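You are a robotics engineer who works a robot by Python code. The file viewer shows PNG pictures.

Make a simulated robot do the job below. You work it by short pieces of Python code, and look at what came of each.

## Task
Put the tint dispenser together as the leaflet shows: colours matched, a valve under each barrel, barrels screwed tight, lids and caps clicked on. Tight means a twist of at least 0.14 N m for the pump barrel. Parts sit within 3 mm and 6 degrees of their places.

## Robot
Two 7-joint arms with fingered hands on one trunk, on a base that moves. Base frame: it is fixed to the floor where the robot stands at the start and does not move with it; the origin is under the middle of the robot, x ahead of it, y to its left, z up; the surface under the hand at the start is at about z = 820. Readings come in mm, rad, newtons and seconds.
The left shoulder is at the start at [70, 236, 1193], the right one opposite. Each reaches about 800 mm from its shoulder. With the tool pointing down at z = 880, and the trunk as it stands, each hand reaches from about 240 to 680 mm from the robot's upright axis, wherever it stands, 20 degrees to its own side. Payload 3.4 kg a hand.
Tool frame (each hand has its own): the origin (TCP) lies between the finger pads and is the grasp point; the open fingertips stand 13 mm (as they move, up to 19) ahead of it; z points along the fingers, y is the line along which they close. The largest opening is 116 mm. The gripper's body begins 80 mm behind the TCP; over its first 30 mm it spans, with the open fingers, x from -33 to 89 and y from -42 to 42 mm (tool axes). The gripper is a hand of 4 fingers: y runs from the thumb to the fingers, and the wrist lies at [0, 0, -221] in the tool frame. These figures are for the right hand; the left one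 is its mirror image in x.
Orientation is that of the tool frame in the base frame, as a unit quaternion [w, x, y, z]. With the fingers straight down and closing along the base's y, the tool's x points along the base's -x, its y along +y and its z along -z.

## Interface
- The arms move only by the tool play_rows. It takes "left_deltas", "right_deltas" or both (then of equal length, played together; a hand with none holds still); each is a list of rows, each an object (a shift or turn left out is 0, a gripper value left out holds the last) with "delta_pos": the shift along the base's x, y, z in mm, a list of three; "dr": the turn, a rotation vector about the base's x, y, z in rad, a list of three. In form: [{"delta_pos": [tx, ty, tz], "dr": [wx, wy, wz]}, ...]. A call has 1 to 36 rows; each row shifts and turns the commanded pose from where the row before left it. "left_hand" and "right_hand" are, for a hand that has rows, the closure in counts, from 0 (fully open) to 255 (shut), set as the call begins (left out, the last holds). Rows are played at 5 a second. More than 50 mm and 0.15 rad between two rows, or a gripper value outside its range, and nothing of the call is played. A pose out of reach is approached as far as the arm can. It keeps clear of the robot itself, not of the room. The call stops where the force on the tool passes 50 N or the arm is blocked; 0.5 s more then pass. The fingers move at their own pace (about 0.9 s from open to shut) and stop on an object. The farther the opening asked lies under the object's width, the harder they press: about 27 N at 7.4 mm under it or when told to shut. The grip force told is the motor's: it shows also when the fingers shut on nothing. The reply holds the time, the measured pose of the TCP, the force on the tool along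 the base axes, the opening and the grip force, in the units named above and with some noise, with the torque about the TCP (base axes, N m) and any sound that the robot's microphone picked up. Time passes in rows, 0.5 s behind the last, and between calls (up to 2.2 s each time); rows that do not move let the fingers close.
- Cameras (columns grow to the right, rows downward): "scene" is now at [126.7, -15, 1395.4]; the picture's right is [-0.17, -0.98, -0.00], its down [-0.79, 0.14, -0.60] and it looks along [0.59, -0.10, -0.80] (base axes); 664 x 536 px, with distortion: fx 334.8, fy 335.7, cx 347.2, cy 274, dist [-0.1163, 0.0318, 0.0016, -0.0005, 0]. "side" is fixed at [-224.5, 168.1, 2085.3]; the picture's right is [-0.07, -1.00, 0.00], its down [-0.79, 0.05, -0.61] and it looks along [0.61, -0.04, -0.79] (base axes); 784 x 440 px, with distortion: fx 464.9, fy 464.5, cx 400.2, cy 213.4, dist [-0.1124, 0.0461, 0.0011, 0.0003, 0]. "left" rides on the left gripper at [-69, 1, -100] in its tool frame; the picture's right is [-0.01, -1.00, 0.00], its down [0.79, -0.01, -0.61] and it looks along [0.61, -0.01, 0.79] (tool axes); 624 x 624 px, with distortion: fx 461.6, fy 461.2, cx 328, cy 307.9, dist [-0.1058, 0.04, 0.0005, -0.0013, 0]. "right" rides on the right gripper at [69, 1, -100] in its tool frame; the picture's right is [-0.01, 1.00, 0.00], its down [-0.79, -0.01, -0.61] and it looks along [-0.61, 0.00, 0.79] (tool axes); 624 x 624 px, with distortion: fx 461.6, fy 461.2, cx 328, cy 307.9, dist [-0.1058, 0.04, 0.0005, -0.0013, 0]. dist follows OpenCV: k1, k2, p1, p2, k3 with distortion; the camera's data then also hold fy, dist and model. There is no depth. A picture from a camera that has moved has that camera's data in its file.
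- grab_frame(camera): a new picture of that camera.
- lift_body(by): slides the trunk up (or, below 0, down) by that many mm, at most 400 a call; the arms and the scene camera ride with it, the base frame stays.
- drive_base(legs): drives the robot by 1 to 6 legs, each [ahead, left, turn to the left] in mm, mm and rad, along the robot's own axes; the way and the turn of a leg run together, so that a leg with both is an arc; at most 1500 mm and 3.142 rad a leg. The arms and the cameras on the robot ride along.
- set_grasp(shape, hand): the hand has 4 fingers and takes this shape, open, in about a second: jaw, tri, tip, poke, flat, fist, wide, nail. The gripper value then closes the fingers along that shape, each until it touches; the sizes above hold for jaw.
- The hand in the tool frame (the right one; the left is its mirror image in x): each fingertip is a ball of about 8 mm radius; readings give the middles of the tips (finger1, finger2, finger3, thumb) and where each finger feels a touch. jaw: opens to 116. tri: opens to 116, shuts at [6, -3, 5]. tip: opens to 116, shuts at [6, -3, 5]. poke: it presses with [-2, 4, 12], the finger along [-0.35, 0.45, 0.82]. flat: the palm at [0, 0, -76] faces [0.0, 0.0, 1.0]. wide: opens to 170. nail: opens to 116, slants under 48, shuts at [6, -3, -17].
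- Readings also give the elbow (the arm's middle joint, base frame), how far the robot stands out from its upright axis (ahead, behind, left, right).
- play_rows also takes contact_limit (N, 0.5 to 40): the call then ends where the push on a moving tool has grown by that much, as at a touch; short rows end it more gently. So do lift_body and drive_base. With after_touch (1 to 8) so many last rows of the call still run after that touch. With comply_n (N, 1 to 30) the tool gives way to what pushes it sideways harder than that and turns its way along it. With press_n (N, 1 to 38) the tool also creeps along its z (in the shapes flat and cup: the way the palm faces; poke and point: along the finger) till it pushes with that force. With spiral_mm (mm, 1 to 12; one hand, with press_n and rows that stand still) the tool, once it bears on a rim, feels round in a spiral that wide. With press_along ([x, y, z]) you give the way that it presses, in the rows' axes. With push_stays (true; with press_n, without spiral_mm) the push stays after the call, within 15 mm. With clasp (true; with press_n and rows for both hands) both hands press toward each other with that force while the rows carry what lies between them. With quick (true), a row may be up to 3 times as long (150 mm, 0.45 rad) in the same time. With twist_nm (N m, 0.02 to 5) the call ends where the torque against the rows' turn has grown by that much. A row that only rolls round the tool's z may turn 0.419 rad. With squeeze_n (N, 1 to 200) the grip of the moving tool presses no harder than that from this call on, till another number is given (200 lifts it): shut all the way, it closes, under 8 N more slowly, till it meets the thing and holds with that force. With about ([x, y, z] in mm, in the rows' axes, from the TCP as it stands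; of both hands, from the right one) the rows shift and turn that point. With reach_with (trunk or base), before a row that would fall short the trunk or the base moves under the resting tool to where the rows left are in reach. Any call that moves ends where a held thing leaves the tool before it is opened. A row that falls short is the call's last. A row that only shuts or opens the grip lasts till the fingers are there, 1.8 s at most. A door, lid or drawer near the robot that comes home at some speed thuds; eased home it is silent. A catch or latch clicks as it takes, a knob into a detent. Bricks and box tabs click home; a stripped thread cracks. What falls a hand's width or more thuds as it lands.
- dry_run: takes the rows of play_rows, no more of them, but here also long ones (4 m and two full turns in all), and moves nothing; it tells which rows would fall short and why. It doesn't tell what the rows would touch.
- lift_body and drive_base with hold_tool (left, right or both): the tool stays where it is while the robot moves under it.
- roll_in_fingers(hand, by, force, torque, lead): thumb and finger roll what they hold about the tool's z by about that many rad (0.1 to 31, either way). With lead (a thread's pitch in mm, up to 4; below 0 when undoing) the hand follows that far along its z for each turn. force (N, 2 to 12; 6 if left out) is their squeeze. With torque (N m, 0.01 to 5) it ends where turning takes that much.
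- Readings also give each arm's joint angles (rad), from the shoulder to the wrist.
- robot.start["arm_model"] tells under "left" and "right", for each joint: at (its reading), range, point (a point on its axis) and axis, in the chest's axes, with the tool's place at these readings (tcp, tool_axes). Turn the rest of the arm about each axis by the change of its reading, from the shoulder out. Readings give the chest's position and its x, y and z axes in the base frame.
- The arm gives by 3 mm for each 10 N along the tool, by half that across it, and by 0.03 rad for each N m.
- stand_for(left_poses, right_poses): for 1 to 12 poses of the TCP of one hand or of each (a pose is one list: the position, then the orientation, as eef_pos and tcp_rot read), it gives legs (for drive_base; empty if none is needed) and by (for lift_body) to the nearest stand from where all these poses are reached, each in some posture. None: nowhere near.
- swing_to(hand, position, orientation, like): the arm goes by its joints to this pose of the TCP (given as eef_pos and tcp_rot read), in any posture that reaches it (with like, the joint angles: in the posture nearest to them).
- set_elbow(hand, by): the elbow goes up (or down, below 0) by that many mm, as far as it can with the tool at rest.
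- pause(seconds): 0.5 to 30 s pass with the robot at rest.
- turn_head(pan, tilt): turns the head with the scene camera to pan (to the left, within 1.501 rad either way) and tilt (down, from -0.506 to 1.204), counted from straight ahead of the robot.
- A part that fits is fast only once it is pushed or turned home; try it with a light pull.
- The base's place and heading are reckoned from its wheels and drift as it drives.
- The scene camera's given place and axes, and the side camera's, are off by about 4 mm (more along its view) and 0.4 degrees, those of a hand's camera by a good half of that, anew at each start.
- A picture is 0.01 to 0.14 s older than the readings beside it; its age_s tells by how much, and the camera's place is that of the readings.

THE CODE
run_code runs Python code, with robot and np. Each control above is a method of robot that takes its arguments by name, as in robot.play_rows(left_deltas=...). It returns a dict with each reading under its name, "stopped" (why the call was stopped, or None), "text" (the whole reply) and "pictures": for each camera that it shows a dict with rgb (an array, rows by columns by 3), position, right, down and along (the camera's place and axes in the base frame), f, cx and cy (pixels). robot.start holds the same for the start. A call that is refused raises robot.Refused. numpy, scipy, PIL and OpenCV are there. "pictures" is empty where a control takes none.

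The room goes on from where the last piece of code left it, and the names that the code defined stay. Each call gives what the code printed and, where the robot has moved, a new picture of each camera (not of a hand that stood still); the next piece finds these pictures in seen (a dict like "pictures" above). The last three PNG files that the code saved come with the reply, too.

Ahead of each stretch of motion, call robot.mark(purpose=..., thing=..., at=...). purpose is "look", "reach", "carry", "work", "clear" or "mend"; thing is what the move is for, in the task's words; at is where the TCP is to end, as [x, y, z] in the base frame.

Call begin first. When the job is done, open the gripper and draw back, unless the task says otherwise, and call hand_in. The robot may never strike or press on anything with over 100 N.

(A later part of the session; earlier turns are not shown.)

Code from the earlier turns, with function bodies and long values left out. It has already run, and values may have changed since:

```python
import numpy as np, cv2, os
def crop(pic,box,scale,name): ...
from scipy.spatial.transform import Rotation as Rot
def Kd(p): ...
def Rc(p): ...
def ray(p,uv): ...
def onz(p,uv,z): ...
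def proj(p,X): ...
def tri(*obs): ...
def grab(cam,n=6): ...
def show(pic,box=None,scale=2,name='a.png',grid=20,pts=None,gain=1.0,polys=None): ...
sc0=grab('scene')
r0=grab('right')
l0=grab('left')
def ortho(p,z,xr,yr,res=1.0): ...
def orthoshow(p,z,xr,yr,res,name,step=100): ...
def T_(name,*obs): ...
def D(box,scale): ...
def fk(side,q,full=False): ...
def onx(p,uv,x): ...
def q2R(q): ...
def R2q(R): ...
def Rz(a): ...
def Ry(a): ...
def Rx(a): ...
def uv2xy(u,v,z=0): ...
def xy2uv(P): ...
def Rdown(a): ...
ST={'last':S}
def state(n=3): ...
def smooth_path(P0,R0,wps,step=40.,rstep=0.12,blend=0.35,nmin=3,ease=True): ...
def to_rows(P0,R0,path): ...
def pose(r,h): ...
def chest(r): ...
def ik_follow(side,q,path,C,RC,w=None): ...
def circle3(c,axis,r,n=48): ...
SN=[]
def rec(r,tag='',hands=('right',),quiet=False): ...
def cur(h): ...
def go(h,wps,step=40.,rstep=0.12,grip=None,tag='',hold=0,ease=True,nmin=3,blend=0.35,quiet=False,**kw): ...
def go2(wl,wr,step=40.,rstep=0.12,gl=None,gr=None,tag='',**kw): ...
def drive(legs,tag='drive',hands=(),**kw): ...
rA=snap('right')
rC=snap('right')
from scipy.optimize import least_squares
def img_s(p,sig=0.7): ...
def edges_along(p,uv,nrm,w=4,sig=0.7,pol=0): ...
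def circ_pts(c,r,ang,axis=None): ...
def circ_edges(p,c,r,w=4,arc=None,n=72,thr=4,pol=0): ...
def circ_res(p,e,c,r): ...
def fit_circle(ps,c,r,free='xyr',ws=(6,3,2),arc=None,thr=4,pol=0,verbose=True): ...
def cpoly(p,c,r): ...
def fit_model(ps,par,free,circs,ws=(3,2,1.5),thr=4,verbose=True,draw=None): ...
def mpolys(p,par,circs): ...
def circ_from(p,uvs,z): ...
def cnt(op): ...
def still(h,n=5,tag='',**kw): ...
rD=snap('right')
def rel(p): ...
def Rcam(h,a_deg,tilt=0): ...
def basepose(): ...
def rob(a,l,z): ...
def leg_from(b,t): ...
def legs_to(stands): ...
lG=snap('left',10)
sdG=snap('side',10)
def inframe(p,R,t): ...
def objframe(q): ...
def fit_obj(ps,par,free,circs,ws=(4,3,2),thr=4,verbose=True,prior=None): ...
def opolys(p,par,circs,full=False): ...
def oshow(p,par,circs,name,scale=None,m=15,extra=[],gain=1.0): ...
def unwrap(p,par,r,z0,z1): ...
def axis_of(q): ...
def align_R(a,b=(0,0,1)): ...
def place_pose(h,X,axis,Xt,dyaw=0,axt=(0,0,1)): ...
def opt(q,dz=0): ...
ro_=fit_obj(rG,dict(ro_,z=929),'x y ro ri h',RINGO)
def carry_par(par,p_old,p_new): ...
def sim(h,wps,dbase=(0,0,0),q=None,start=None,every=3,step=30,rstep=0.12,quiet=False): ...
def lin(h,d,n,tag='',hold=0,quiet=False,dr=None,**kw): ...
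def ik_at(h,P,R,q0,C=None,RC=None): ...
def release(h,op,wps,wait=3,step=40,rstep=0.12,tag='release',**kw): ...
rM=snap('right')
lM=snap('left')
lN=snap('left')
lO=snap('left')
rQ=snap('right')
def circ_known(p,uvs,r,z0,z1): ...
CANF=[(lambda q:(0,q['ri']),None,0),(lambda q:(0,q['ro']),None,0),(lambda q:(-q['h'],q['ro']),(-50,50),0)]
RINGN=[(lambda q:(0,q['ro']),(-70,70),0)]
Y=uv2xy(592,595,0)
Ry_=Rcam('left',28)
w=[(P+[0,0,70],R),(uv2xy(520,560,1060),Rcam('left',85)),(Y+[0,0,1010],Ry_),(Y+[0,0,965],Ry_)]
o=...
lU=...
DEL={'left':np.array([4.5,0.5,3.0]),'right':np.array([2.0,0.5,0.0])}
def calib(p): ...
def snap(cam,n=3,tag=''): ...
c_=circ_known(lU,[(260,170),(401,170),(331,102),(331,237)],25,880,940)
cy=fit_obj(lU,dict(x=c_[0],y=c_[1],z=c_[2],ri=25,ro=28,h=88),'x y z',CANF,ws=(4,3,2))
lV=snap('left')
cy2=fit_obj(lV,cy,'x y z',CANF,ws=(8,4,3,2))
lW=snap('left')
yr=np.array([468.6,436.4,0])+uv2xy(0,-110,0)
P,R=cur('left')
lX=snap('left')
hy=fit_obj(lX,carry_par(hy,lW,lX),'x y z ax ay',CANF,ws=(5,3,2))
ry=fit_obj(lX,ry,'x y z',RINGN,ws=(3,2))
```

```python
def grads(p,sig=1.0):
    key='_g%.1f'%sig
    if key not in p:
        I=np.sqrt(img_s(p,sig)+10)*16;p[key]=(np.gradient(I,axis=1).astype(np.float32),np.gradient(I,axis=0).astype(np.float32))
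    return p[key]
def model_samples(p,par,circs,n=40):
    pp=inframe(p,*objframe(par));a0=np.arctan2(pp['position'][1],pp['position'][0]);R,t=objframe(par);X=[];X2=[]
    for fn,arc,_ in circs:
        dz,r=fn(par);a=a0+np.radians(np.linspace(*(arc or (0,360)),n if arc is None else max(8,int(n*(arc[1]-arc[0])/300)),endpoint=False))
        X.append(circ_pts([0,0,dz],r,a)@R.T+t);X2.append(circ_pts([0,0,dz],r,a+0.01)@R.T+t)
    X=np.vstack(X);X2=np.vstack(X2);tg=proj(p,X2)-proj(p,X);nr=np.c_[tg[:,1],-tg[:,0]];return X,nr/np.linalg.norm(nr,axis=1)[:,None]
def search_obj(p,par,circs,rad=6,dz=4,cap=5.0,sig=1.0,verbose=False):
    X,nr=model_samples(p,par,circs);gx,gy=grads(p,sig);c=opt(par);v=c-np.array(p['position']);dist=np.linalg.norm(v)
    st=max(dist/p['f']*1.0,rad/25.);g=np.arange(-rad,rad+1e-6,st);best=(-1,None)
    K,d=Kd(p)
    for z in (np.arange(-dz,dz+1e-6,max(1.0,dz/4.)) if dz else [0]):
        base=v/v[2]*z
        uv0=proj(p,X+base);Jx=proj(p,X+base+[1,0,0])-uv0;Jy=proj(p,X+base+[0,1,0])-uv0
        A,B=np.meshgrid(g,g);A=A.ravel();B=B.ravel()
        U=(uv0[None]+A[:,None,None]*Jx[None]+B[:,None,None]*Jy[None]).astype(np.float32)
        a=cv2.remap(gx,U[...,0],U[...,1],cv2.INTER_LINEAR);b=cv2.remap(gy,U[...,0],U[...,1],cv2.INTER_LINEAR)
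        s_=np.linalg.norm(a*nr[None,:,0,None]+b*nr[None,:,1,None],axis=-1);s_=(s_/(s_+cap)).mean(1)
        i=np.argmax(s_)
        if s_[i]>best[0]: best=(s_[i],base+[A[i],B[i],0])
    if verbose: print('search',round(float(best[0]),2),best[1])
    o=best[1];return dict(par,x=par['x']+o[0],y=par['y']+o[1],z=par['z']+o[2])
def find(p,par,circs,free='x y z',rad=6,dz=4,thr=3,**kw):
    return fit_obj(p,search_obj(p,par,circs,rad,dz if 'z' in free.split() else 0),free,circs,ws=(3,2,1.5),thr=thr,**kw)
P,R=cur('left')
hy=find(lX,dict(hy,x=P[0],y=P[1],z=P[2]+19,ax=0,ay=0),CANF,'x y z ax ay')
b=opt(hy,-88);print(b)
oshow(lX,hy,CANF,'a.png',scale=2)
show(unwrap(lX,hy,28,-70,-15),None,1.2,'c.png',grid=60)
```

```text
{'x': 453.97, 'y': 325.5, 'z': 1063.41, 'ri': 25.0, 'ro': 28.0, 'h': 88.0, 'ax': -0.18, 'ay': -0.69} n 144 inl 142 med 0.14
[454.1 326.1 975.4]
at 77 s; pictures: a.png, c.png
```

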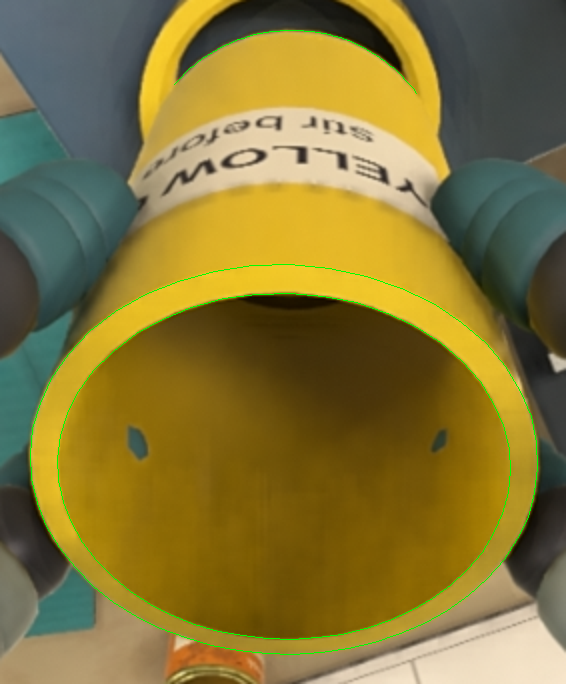

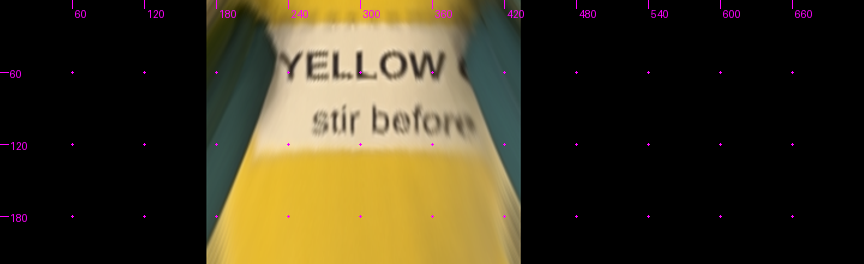

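```python
Pn,Rn=place_pose('left',opt(hy,-88),axis_of(hy),[ry['x'],ry['y'],ry['z']+9],-1)
go('left',[(Pn,Rn)],step=20,tag='over ring',quiet=True)
lY=snap('left')
hy=fit_obj(lY,carry_par(hy,lX,lY),'x y z ax ay',CANF,ws=(3,2))
ry=find(lY,ry,RINGN,rad=3,dz=2)
b=opt(hy,-88);e=np.array([ry['x'],ry['y']])-b[:2];print('bottom',b,'err',e)
if np.linalg.norm(e)<2.5:
    lin('left',[e[0],e[1],-4],2,'insert',quiet=True)
    lin('left',[0,0,-(b[2]-4-(ry['z']-20))-4],10,'insert',contact_limit=8)
    lZ=snap('left')
    hy=fit_obj(lZ,carry_par(hy,lY,lZ),'x y z ax ay',CANF[:2],ws=(3,2));print(opt(hy,-88))
    fit_obj(lZ,ry,'x y z',RINGN)
```

```text
{'x': 457.24, 'y': 323.15, 'z': 1028.1, 'ri': 25.0, 'ro': 28.0, 'h': 88.0, 'ax': 0.15, 'ay': -0.23} n 142 inl 140 med 0.13
{'x': 457.2, 'y': 322.9, 'z': 929.56, 'ro': 34.98, 'ri': 28.58, 'h': 20.06} n 46 inl 44 med 0.13
bottom [457.1 323.4 940.1] err [ 0.1 -0.5]
[insert] t=82.8 stopped=stopped in row 10 (left hand): the force on the tool changed by as much as was asked; the commanded pose now lies on the row's line, as far along as the tool got base=[116.9, 456.5, -0.131] chestz=1192.0
  left: pos=[457.1, 324.7, 979.1] z=[-0.001, -0.002, -1.0] yawT=-27.5 F=[-0.7, 0.7, 0.2] T=[-0.01, -0.01, 0.01] open=37.7 grip=20.8 q=[1.782, 0.037, -1.723, 1.679, -1.379, 1.403, 2.697] elb=[474.4, 628.8, 1245.8]
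   * left_touch: [[-15.0, 21.7, 4.4], [16.2, 24.3, 4.2], [17.1, -22.7, 4.2], [-15.0, -20.3, 3.8]]
   * left joints allow a turn about the tool's z of: [5.585, -0.349]
   * stopped in row 10 (left hand): the force on the tool changed by as much as was asked; the commanded pose now lies on the row's line, as far along as the tool got
{'x': 458.23, 'y': 321.61, 'z': 997.45, 'ri': 25.0, 'ro': 28.0, 'h': 88.0, 'ax': 0.82, 'ay': -0.14} n 94 inl 93 med 0.11
[457.5 321.7 909.5]
{'x': 457.87, 'y': 322.25, 'z': 928.33, 'ro': 34.98, 'ri': 28.58, 'h': 20.06} n 45 inl 41 med 0.15
at 83 s; pictures: scene, left, side
```

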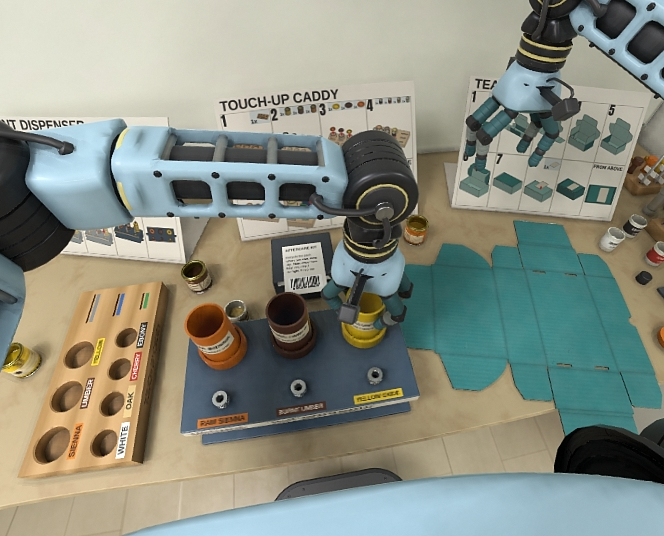

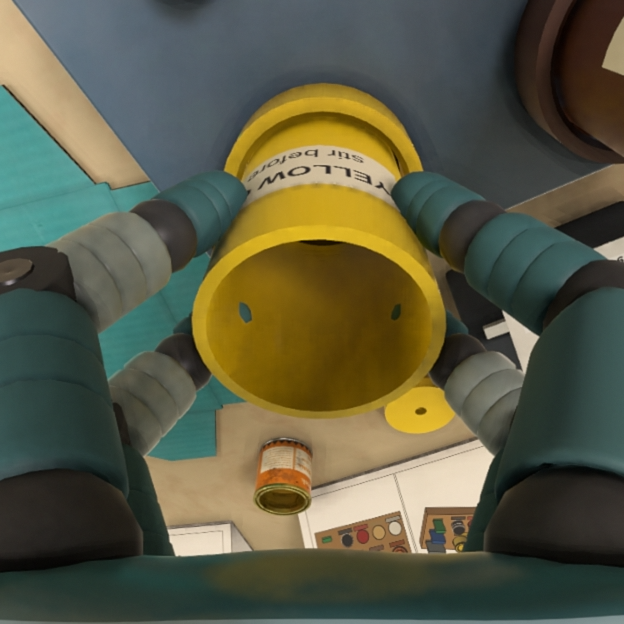

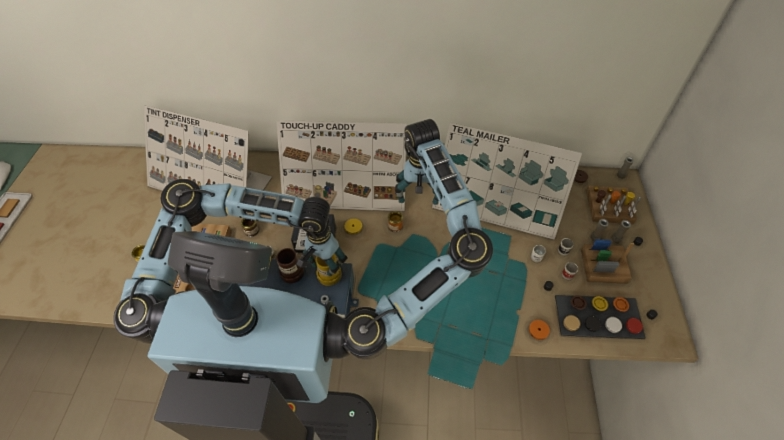

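```python
P,R=cur('left');Lp=rob(400,300,1130)
robot.mark(purpose='clear',thing='yellow canister',at=[float(x) for x in Lp])
release('left',74,[(P+[0,0,90],R),(rob(380,100,1120),Rcam('left',165)),(Lp,Rcam('left',180))],step=45)
scZ=snap('scene')
for nm,a,b in [('top right',(505.5,97),(581.5,152)),('bottom right',(475.5,234),(555,238.5)),('top left',(308,76),(452,123)),('bottom left',(302,209),(432,211))]:
    X,res=tri((sc0,a),(sdG,b));print(nm,xy2uv(X),res)
s=D((570,145),6);r=D((0,0),3)
show(rA,(90,200,330,460),4,'a.png',grid=20)
```

```text
[release] t=88.0 stopped=None base=[116.9, 456.5, -0.131] chestz=1192.4
  left: pos=[551.8, 702.4, 1128.1] z=[0.002, -0.006, -1.0] yawT=-0.5 F=[-0.9, -0.6, -0.7] T=[0.01, -0.03, 0.01] open=74.0 grip=0.1 q=[1.974, 1.213, -1.522, 1.944, -1.271, 1.904, 2.344] elb=[352.7, 910.6, 1238.9]
   * left joints allow a turn about the tool's z of: [5.236, -0.698]
top right [ 782.1 -346.2 1096.5] [1.3 1.3]
bottom right [ 620.1 -303.1  864.1] [1.7 1.7]
top left [ 871.6   51.7 1102.5] [3.8 3.8]
bottom left [706.8  88.9 866.7] [6.6 6.6]
at 88 s; pictures: scene, left, side, a.png
```

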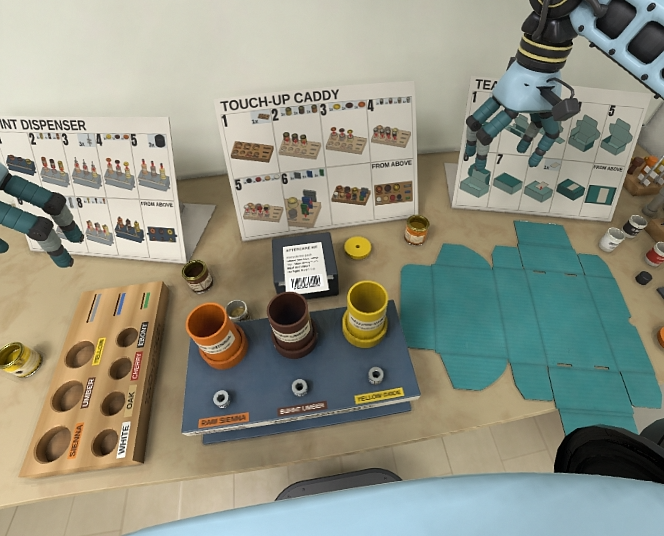

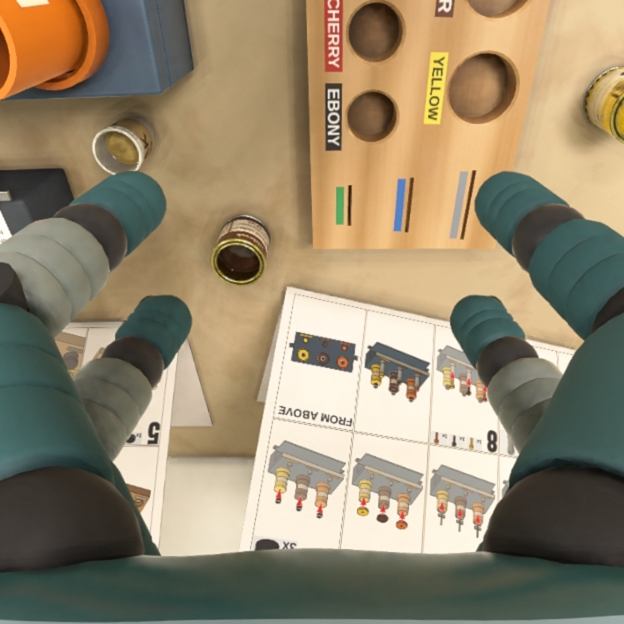

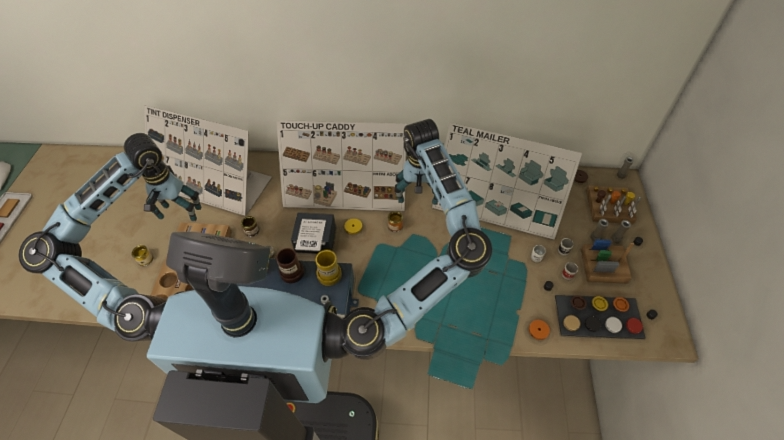

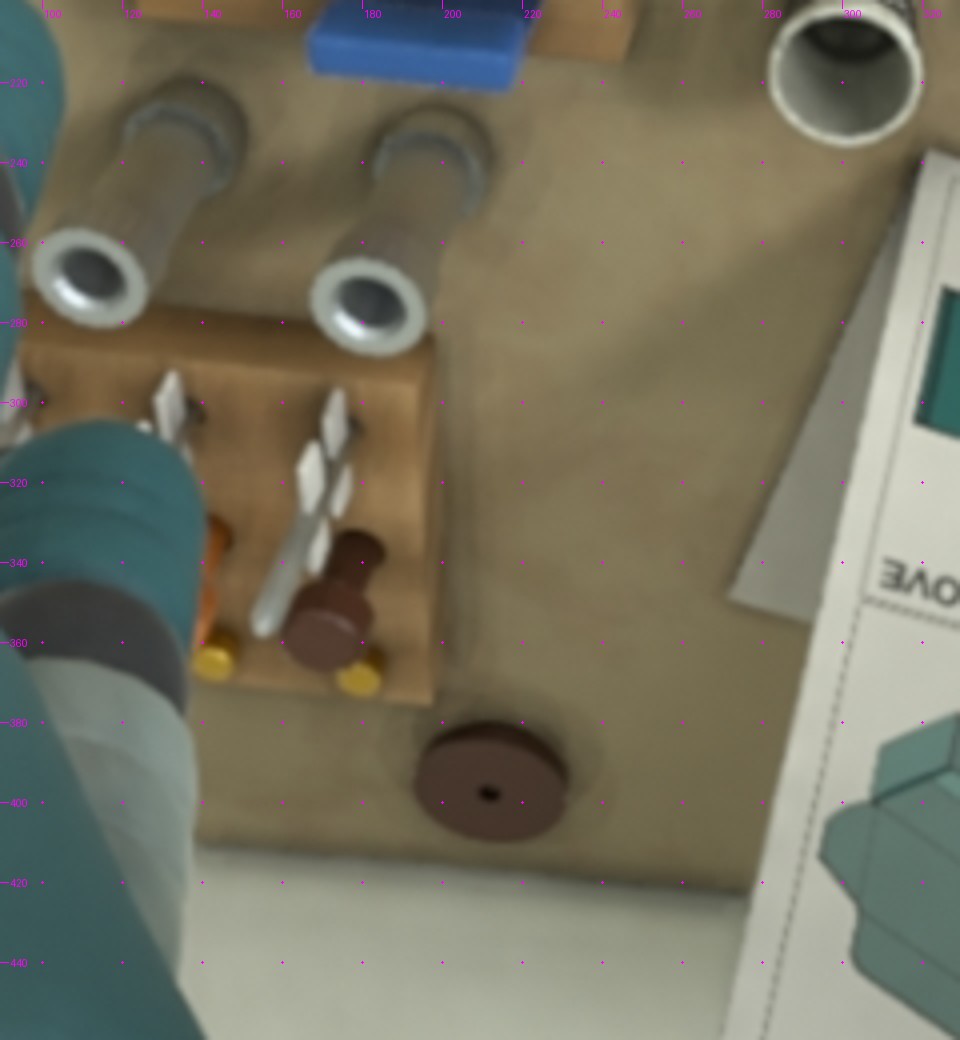

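```python
A1=uv2xy(752,-485,930)
robot.mark(purpose='reach',thing='stirrer 1',at=[float(x) for x in A1])
r_=rec(robot.set_grasp(shape='tip',hand='right'),'tip');print(r_['right_fingertips'])
rS=snap('right')
```

```text
[tip] t=89.0 stopped=None base=[116.9, 456.5, -0.131] chestz=1192.4
  right: pos=[583.3, 63.0, 1101.0] z=[0.0, 0.0, -1.0] yawT=180.5 F=[0.2, -0.5, 0.9] T=[-0.03, 0.0, 0.01] open=115.4 grip=0.0 q=[1.833, 0.953, -1.538, 1.421, -1.456, 1.834, 2.054] elb=[296.5, -14.2, 1236.8]
[[18.3, 64.2, 5.1], [-18.6, 64.6, 4.9], [-19.0, -65.4, 4.2], [19.8, -65.4, 5.5]]
at 89 s; pictures: scene, right, side
```

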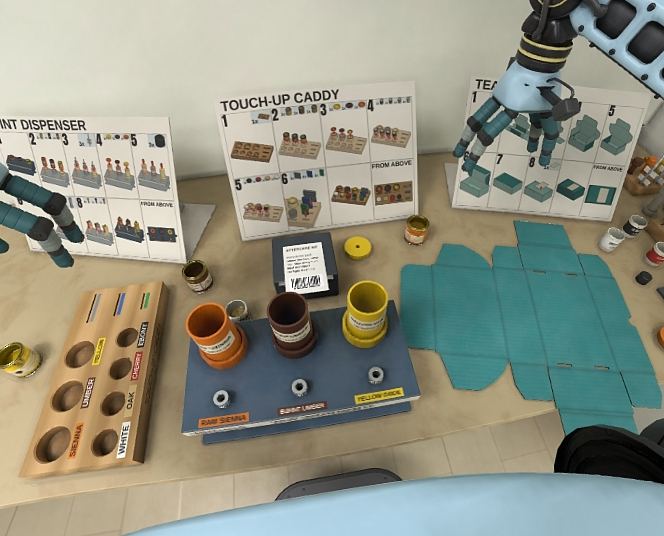

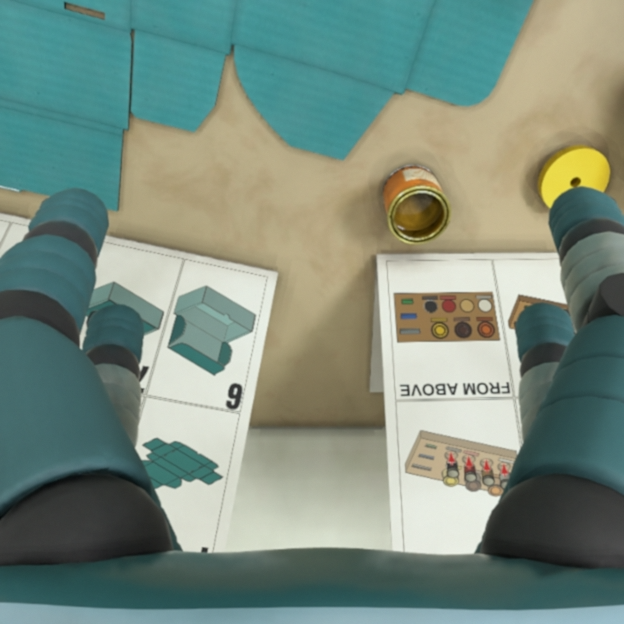

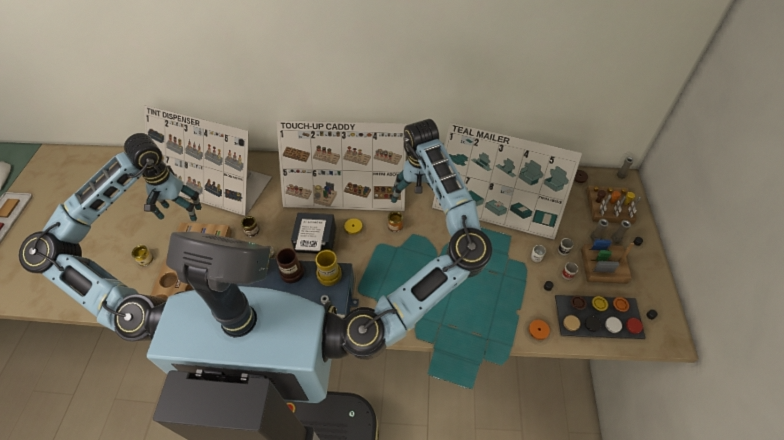

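```python
drive(legs_to([(160,-150,0)]),hands=('right',))
r1=snap('right');sc1=snap('scene')
```

```text
[drive] t=92.4 stopped=None base=[137.5, -181.3, -0.131] chestz=1190.9
  right: pos=[610.6, -576.2, 1099.6] z=[0.0, 0.002, -1.0] yawT=180.3 F=[-0.6, -0.5, -0.3] T=[0.02, -0.02, 0.0] open=115.5 grip=0.0 q=[1.833, 0.953, -1.538, 1.424, -1.454, 1.834, 2.056] elb=[323.2, -648.3, 1239.2]
at 92 s; pictures: scene, right, left, side
```

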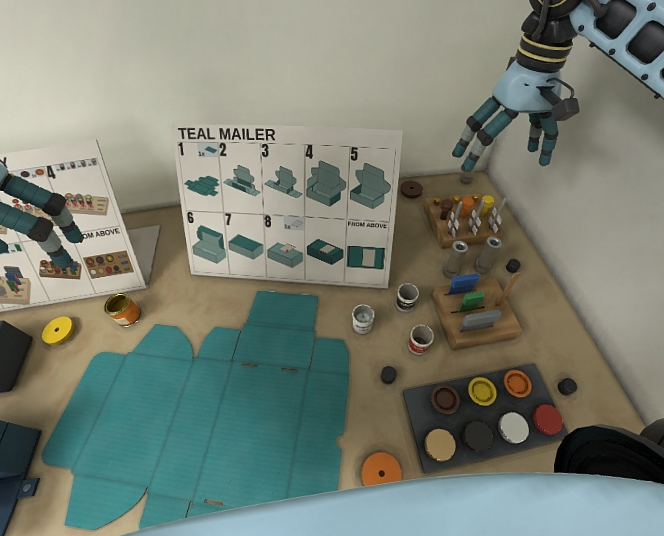

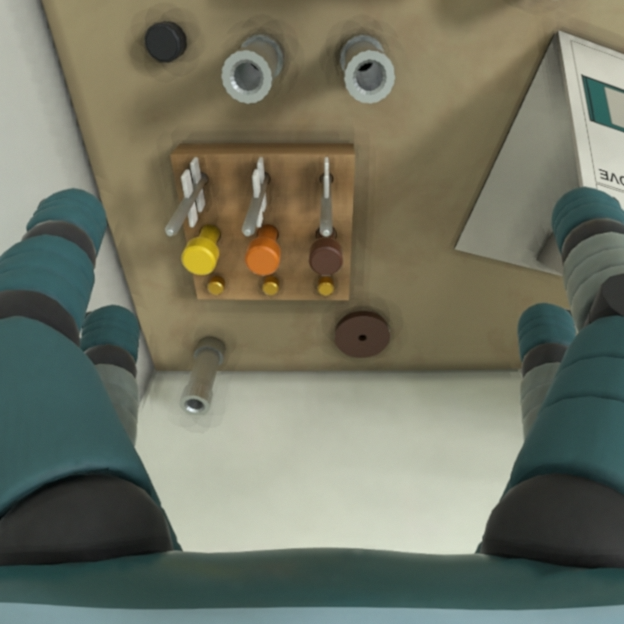

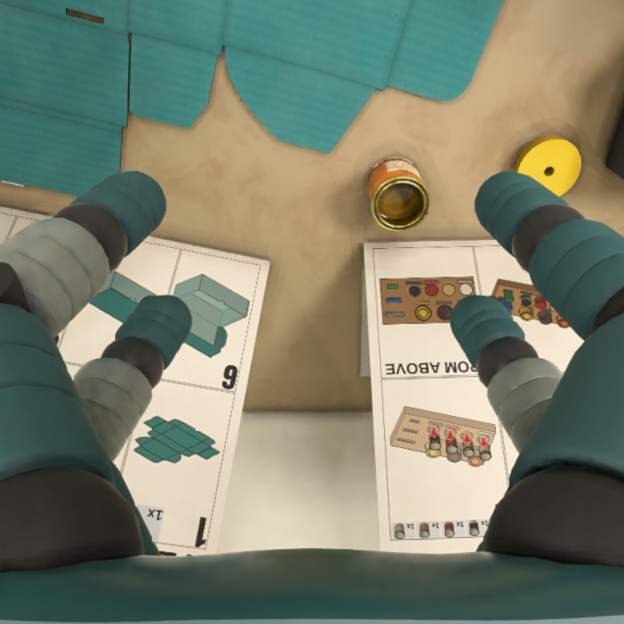

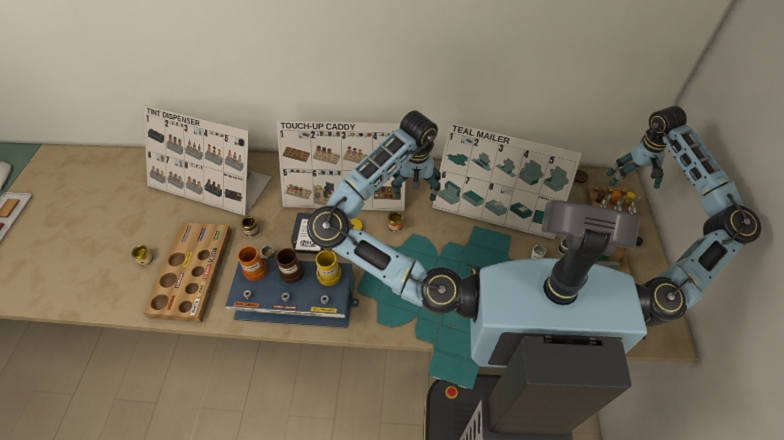

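```python
r1=snap('right',8)
show(r1,(140,10,420,430),3.5,'a.png',grid=20,gain=1.2)
a=D((90,200),4)
for nm,u1,u2 in [('agit1 top',a(263,627),(326.5,231.5)),('plunger brown',a(324,640),(325.5,260)),('valve1',a(358,678),(326,288.5)),('lid hole',a(490,794),(362,338)),('barrel1',a(368,306),(369,76)),('barrel2',a(90,277),(247,76.5))]:
    X,res=tri((rA,u1),(r1,u2));print(nm,xy2uv(X),res)
```

```text
agit1 top [ 755.1 -489.5  926.3] [0.9 0.9]
plunger brown [ 808.5 -490.5  875.3] [1.2 1.2]
valve1 [ 859.3 -491.   842.3] [0.4 0.4]
lid hole [ 943.5 -452.   816.7] [0.4 0.4]
barrel1 [ 664.8 -462.5  893.5] [1.3 1.3]
barrel2 [ 664.6 -537.3  893.3] [1.4 1.4]
at 92 s; pictures: a.png
```

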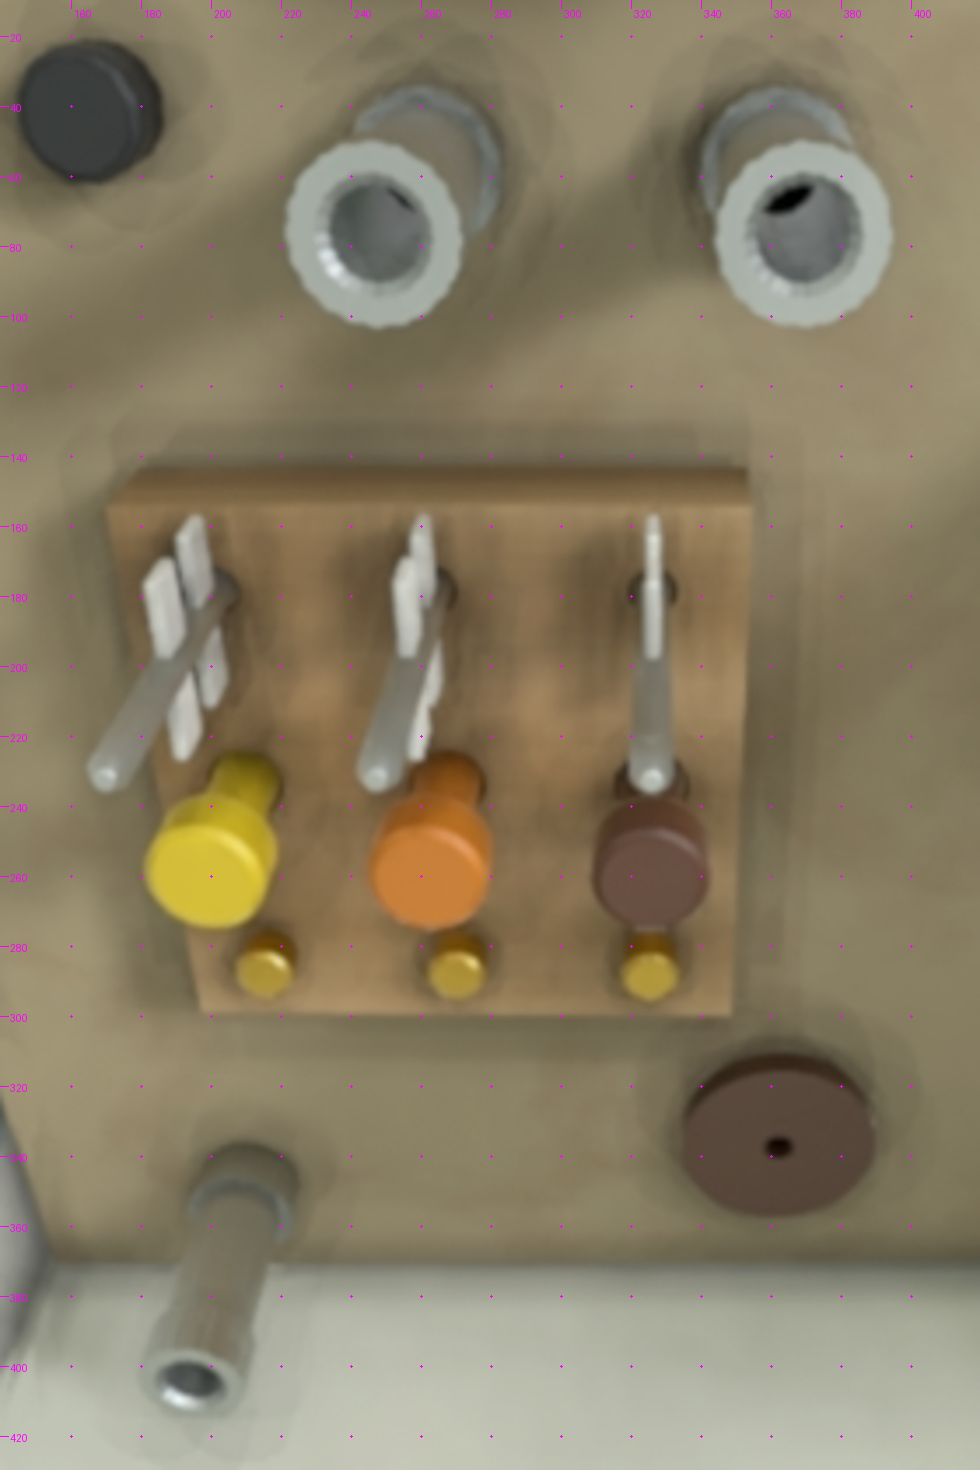

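```python
X=onz(r1,(326.5,231.5),938);print(X,xy2uv(X))
Rn=Rcam('right',180);PP=np.array([6,-3,5.])
robot.mark(purpose='reach',thing='stirrer 1',at=[float(x) for x in X-Rn@PP-[0,0,8]])
go('right',[(X-Rn@PP+[0,0,48],Rn)],step=35,grip=cnt(40),tag='hover')
print(ST['last']['right_fingertips'])
r2_=snap('right',6)
show(r2_,(160,0,500,400),3,'a.png',grid=20,gain=1.2)
```

```text
[ 676.1 -585.7  938. ] [ 748.3 -490.1  938. ]
[hover] t=94.2 stopped=None base=[134.7, -176.9, -0.134] chestz=1193.0
  right: pos=[682.6, -580.1, 992.5] z=[-0.002, 0.0, -1.0] yawT=179.8 F=[-0.4, 0.5, -0.6] T=[-0.02, 0.01, -0.02] open=38.1 grip=0.1 q=[1.628, 0.728, -1.593, 1.047, -1.541, 1.604, 1.895] elb=[374.2, -612.4, 1206.3]
   * right joints allow a turn about the tool's z of: [1.047, -4.887]
[[19.3, 27.3, 5.2], [-18.6, 26.7, 6.0], [-18.8, -27.6, 5.5], [19.1, -27.0, 4.6]]
at 94 s; pictures: scene, right, side, a.png
```

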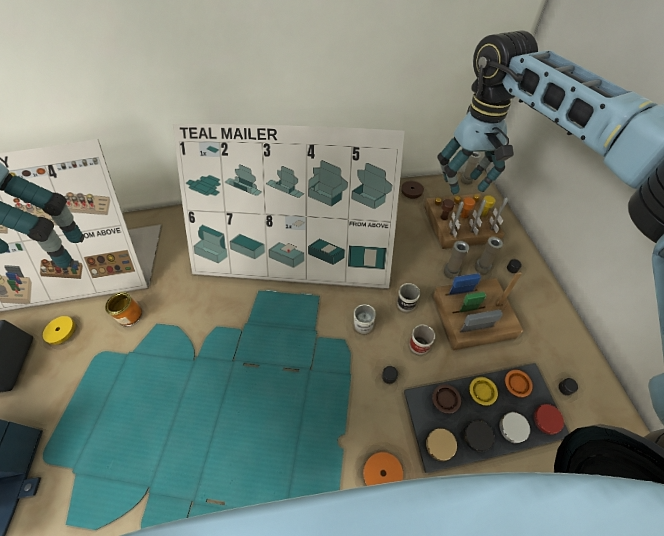

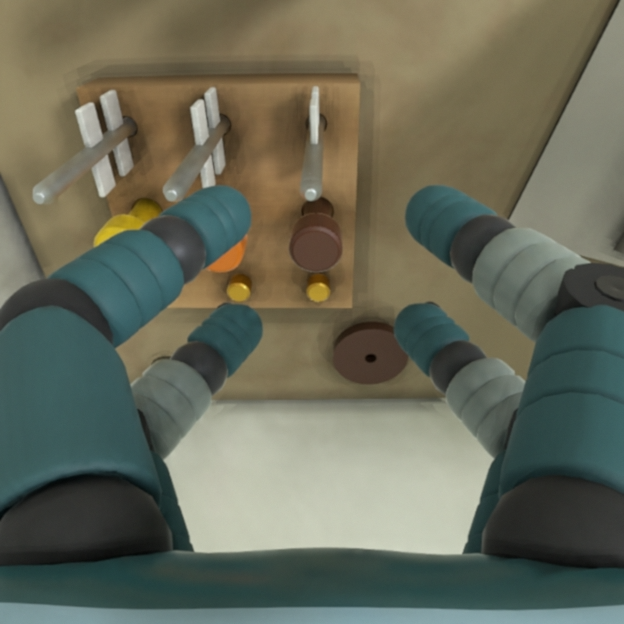

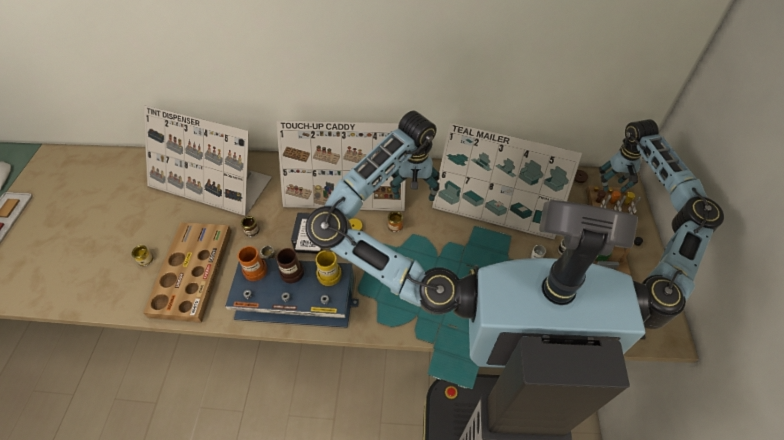

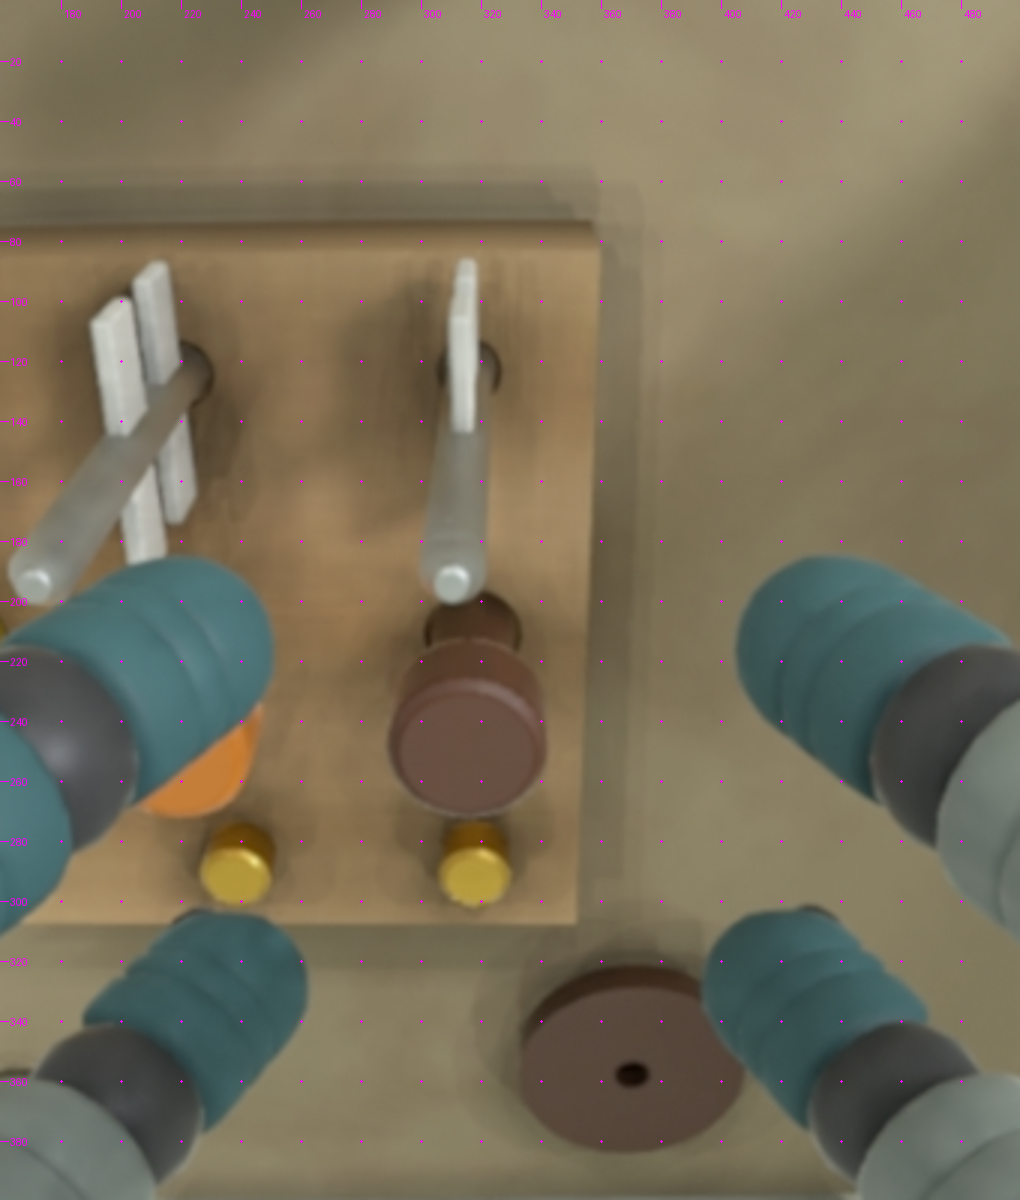

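```python
a=D((140,10),3.5);b=D((160,0),3)
pairs=[('agit1 top',a(652,778),b(452,583)),('agit2 top',a(376,778),b(35,584)),('agit1 hole',a(653,590),b(470,370)),('plunger brown',a(651,876),b(468,745)),('valve1',a(650,974),b(475,876)),('valve2',a(456,973),b(237,875)),('lid hole',a(779,1147),b(632,1074)),
('rack top front left',a(753,506),b(602,248)),('rack bottom front left',a(748,468),b(594,221)),('rack top back left',a(732,1016),b(576,923)),('paddle2 upper near tip',a(408,560),b(120,298)),('paddle2 lower near tip',a(424,515),b(160,262))]
for nm,u1,u2 in pairs:
    X,res=tri((r1,u1),(r2_,u2));print(nm,xy2uv(X),res)
print(r1['position'],r2_['position'])
tips=np.array(ST['last']['right_fingertips']);P,R=cur('right');print(proj(r2_,tips@R.T+P))
```

```text
agit1 top [ 750.1 -490.4  934.8] [0.2 0.2]
agit2 top [ 749.3 -541.   934.9] [0.4 0.4]
agit1 hole [ 748.8 -490.1  846.1] [0.4 0.4]
plunger brown [ 803.8 -491.1  880.6] [0.3 0.3]
valve1 [ 861.  -491.9  838.6] [0.3 0.3]
valve2 [ 856.9 -543.9  843.3] [0.1 0.1]
lid hole [ 924.6 -453.9  836.7] [0.3 0.3]
rack top front left [ 728.1 -468.1  849.7] [0.4 0.4]
rack bottom front left [ 729.2 -467.7  819.3] [0.4 0.4]
rack top back left [ 877.2 -469.   835.5] [0.2 0.2]
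paddle2 upper near tip [ 728.2 -539.8  880.5] [0.5 0.5]
paddle2 lower near tip [ 729.1 -540.2  850.8] [0.4 0.4]
[ 539.6 -566.5 1199.1] [ 611.7 -569.9 1091.3]
[[437.  221.4]
 [417.7 334.3]
 [236.8 337. ]
 [219.6 224.6]]
at 94 s; pictures: none, as the robot has not moved
```

```python
DEL['right']=np.array([1.4,0.3,0.]);[calib(p) for p in SN]
X=onz(r2_,b(452,583),937);H=onz(r2_,b(470,370),850);print(xy2uv(X),xy2uv(H))
PP=np.array([19,0,5.])
tg=X-[0,0,9]-Rn@PP
robot.mark(purpose='reach',thing='stirrer 1',at=[float(x) for x in tg])
go('right',[(tg+[0,0,25],Rn),(tg,Rn)],step=18,grip=cnt(24),tag='down')
r3_=snap('right',4)
tips=np.array(ST['last']['right_fingertips']);P,R=cur('right');print(tips)
def tippolys(p):
    h=p['cam'];P,R=pose(p['read'],h);o=[]
    for t in np.array(p['read'][h+'_fingertips']):
        c=R@t+P;o.append(proj(p,circle3(c,c-np.array(p['position']),8)))
    return o
show(r3_,(220,60,450,380),3,'a.png',grid=20,polys=tippolys(r3_),pts=proj(r3_,[X,H]))
```

```text
[ 749.6 -490.3  937. ] [ 748.2 -489.8  850. ]
[down] t=96.9 stopped=None base=[134.7, -176.9, -0.134] chestz=1193.0
  right: pos=[695.1, -588.9, 932.3] z=[0.006, -0.002, -1.0] yawT=180.2 F=[0.4, 0.8, 0.1] T=[-0.01, -0.01, -0.01] open=23.3 grip=0.0 q=[1.52, 0.67, -1.607, 0.922, -1.562, 1.485, 1.82] elb=[386.9, -600.0, 1180.1]
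   * right joints allow a turn about the tool's z of: [1.222, -4.712]
[[ 18.8  19.9   5.2]
 [-19.4  19.9   3.8]
 [-19.3 -20.1   4.8]
 [ 18.4 -19.9   4.6]]
at 97 s; pictures: scene, right, side, a.png
```

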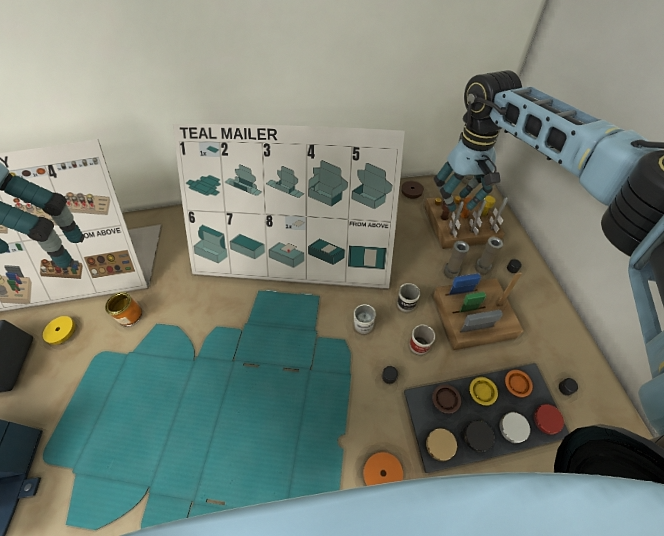

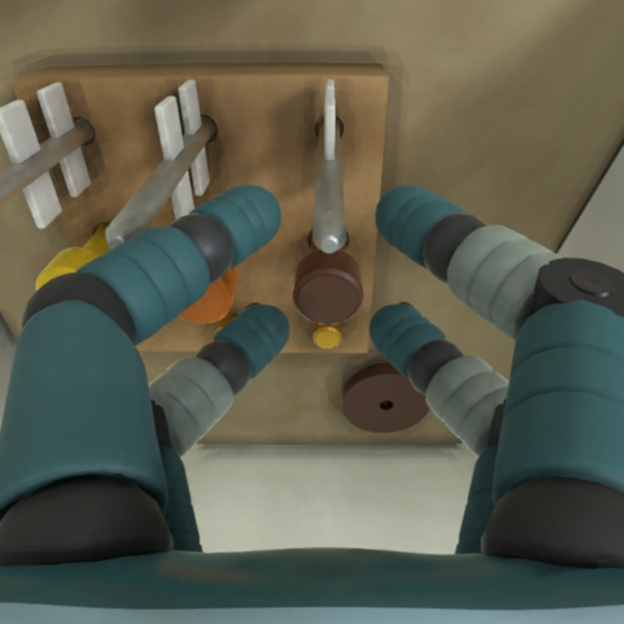

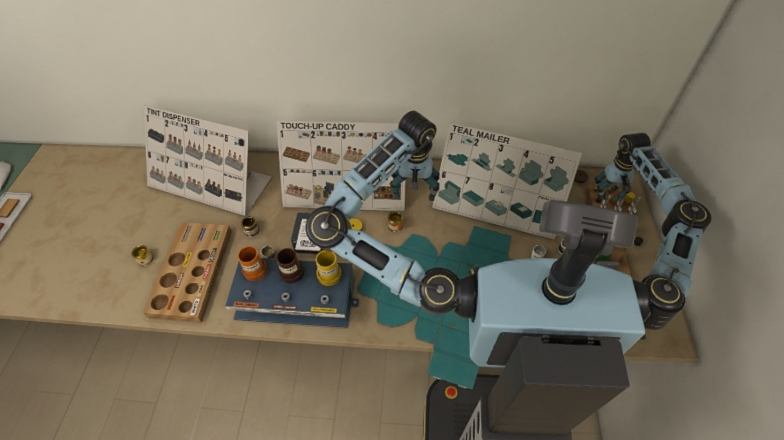

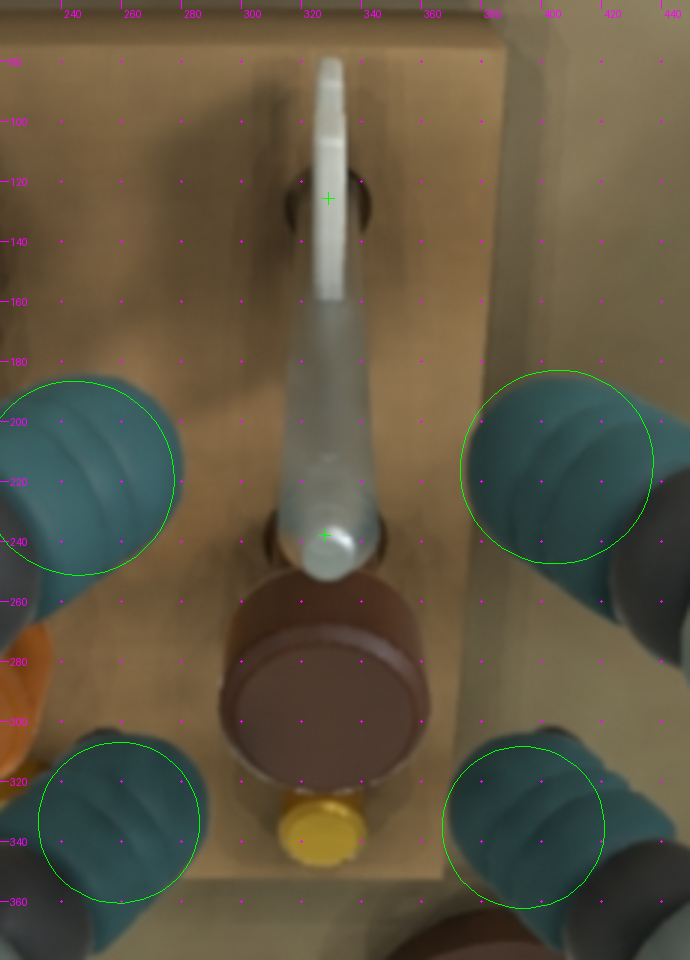

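```python
MOUNT={}
for h in ['right','left']:
    ts=[];Rs=[]
    for p in SN:
        if p['cam']==h:
            P,R=pose(p['read'],h);ts.append(R.T@(p['pos0']-P));Rs.append(Rc(p)@R)
    MOUNT[h]=(np.mean(ts,0),Rot.from_matrix(Rs).mean().as_matrix());print(h,len(ts),np.mean(ts,0),np.std(ts,0),np.round(MOUNT[h][1],4).tolist())
def toolcam(p,t,Rm):
    q=dict(p);q['position']=np.array(t,float);q['right'],q['down'],q['along']=Rm;return q
def tipcal(h,ps):
    t0,R0=MOUNT[h];x=np.r_[DEL[h],0,0,0,8.0]
    def cam(p,x): return toolcam(p,t0+x[:3],R0@Rot.from_rotvec(x[3:6]/1000).as_matrix())
    for p in ps: img_s(p)
    for w in (5,3,2):
        E=[]
        for p in ps:
            q=cam(p,x);T=np.array(p['read'][h+'_fingertips']);yy=np.abs(T[:,1]).mean()
            for t in T:
                c=np.array([19*np.sign(t[0]),yy*np.sign(t[1]),4.8]);pl=proj(q,circle3(c,c-q['position'],x[6],72))[:-1];c2=proj(q,c)
                nr=pl-c2;nr/=np.linalg.norm(nr,axis=1)[:,None];sg=np.sign(328-c2[0])
                ang=np.degrees(np.arctan2(-nr[:,1],nr[:,0]*sg));m=((ang>-30)&(ang<20))|((ang>60)&(ang<100)&(np.sign(t[0])==np.sign(t0[0])))|((ang>20)&(ang<60))
                e,st=edges_along(p,pl[m],nr[m],w);E.append((p,c,e[st>5]))
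        def f(x):
            o=[]
            for p,c,e in E:
                if len(e)<3: continue
                q=cam(p,x);r=ray(q,e);o.append((np.linalg.norm(np.cross(c-q['position'],r),axis=1)-x[6])/0.3/4)
            return np.r_[np.concatenate(o),x[:3]/3,x[3:6]/4]
        o=least_squares(f,x,loss='soft_l1');x=o.x
    print(h,np.round(x,2).tolist(),np.std(f(x)[:-6])*1.2);return x,cam
xr,camr=tipcal('right',[r0,rC,rD,rM,rQ,r1,r2_,r3_])
xl,caml=tipcal('left',[l0,lG,lM,lN,lO,lU,lV])
q=camr(r3_,xr)
pl=[proj(q,circle3(c,np.array(c)-q['position'],xr[6])) for c in [(19,19.9,4.8),(19,-19.9,4.8),(-19,19.9,4.8),(-19,-19.9,4.8)]]
show(r3_,(220,160,450,380),3,'a.png',grid=0,polys=pl)
print(tri((r2_,b(452,583)),(r3_,(329,243.5))),tri((r1,a(652,778)),(r2_,b(452,583)),(r3_,(329,243.5))))
for z in [-3,-5,-7]: print(onz(q,(329,243.5),z),onz(q,(329,128),z+87))
```

```text
right 21 [ 68.9  -0.2 -99.7] [0.8 0.5 0.8] [[-0.0086, 1.0, 0.0], [-0.7948, -0.0068, -0.6068], [-0.6068, -0.0052, 0.7948]]
left 19 [-69.8   0.5 -99.4] [1.  0.6 0.7] [[-0.0095, -1.0, -0.0001], [0.7948, -0.0075, -0.6068], [0.6068, -0.0058, 0.7948]]
right [2.37, 0.66, -1.69, -1.62, 4.12, 2.12, 7.77] 0.2488387471919415
left [4.78, -0.38, 3.62, 0.31, -1.73, 1.23, 7.73] 0.27902326872132416
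(array([ 673.1, -585. ,  947.1]), array([0.1, 0.1])) (array([ 674.2, -585.5,  944.2]), array([0.8, 0.3, 0.5]))
[15.4  0.2 -3. ] [18.3  0.3 84. ]
[16.5  0.2 -5. ] [18.8  0.3 82. ]
[17.6  0.2 -7. ] [19.4  0.3 80. ]
at 97 s; pictures: a.png
```

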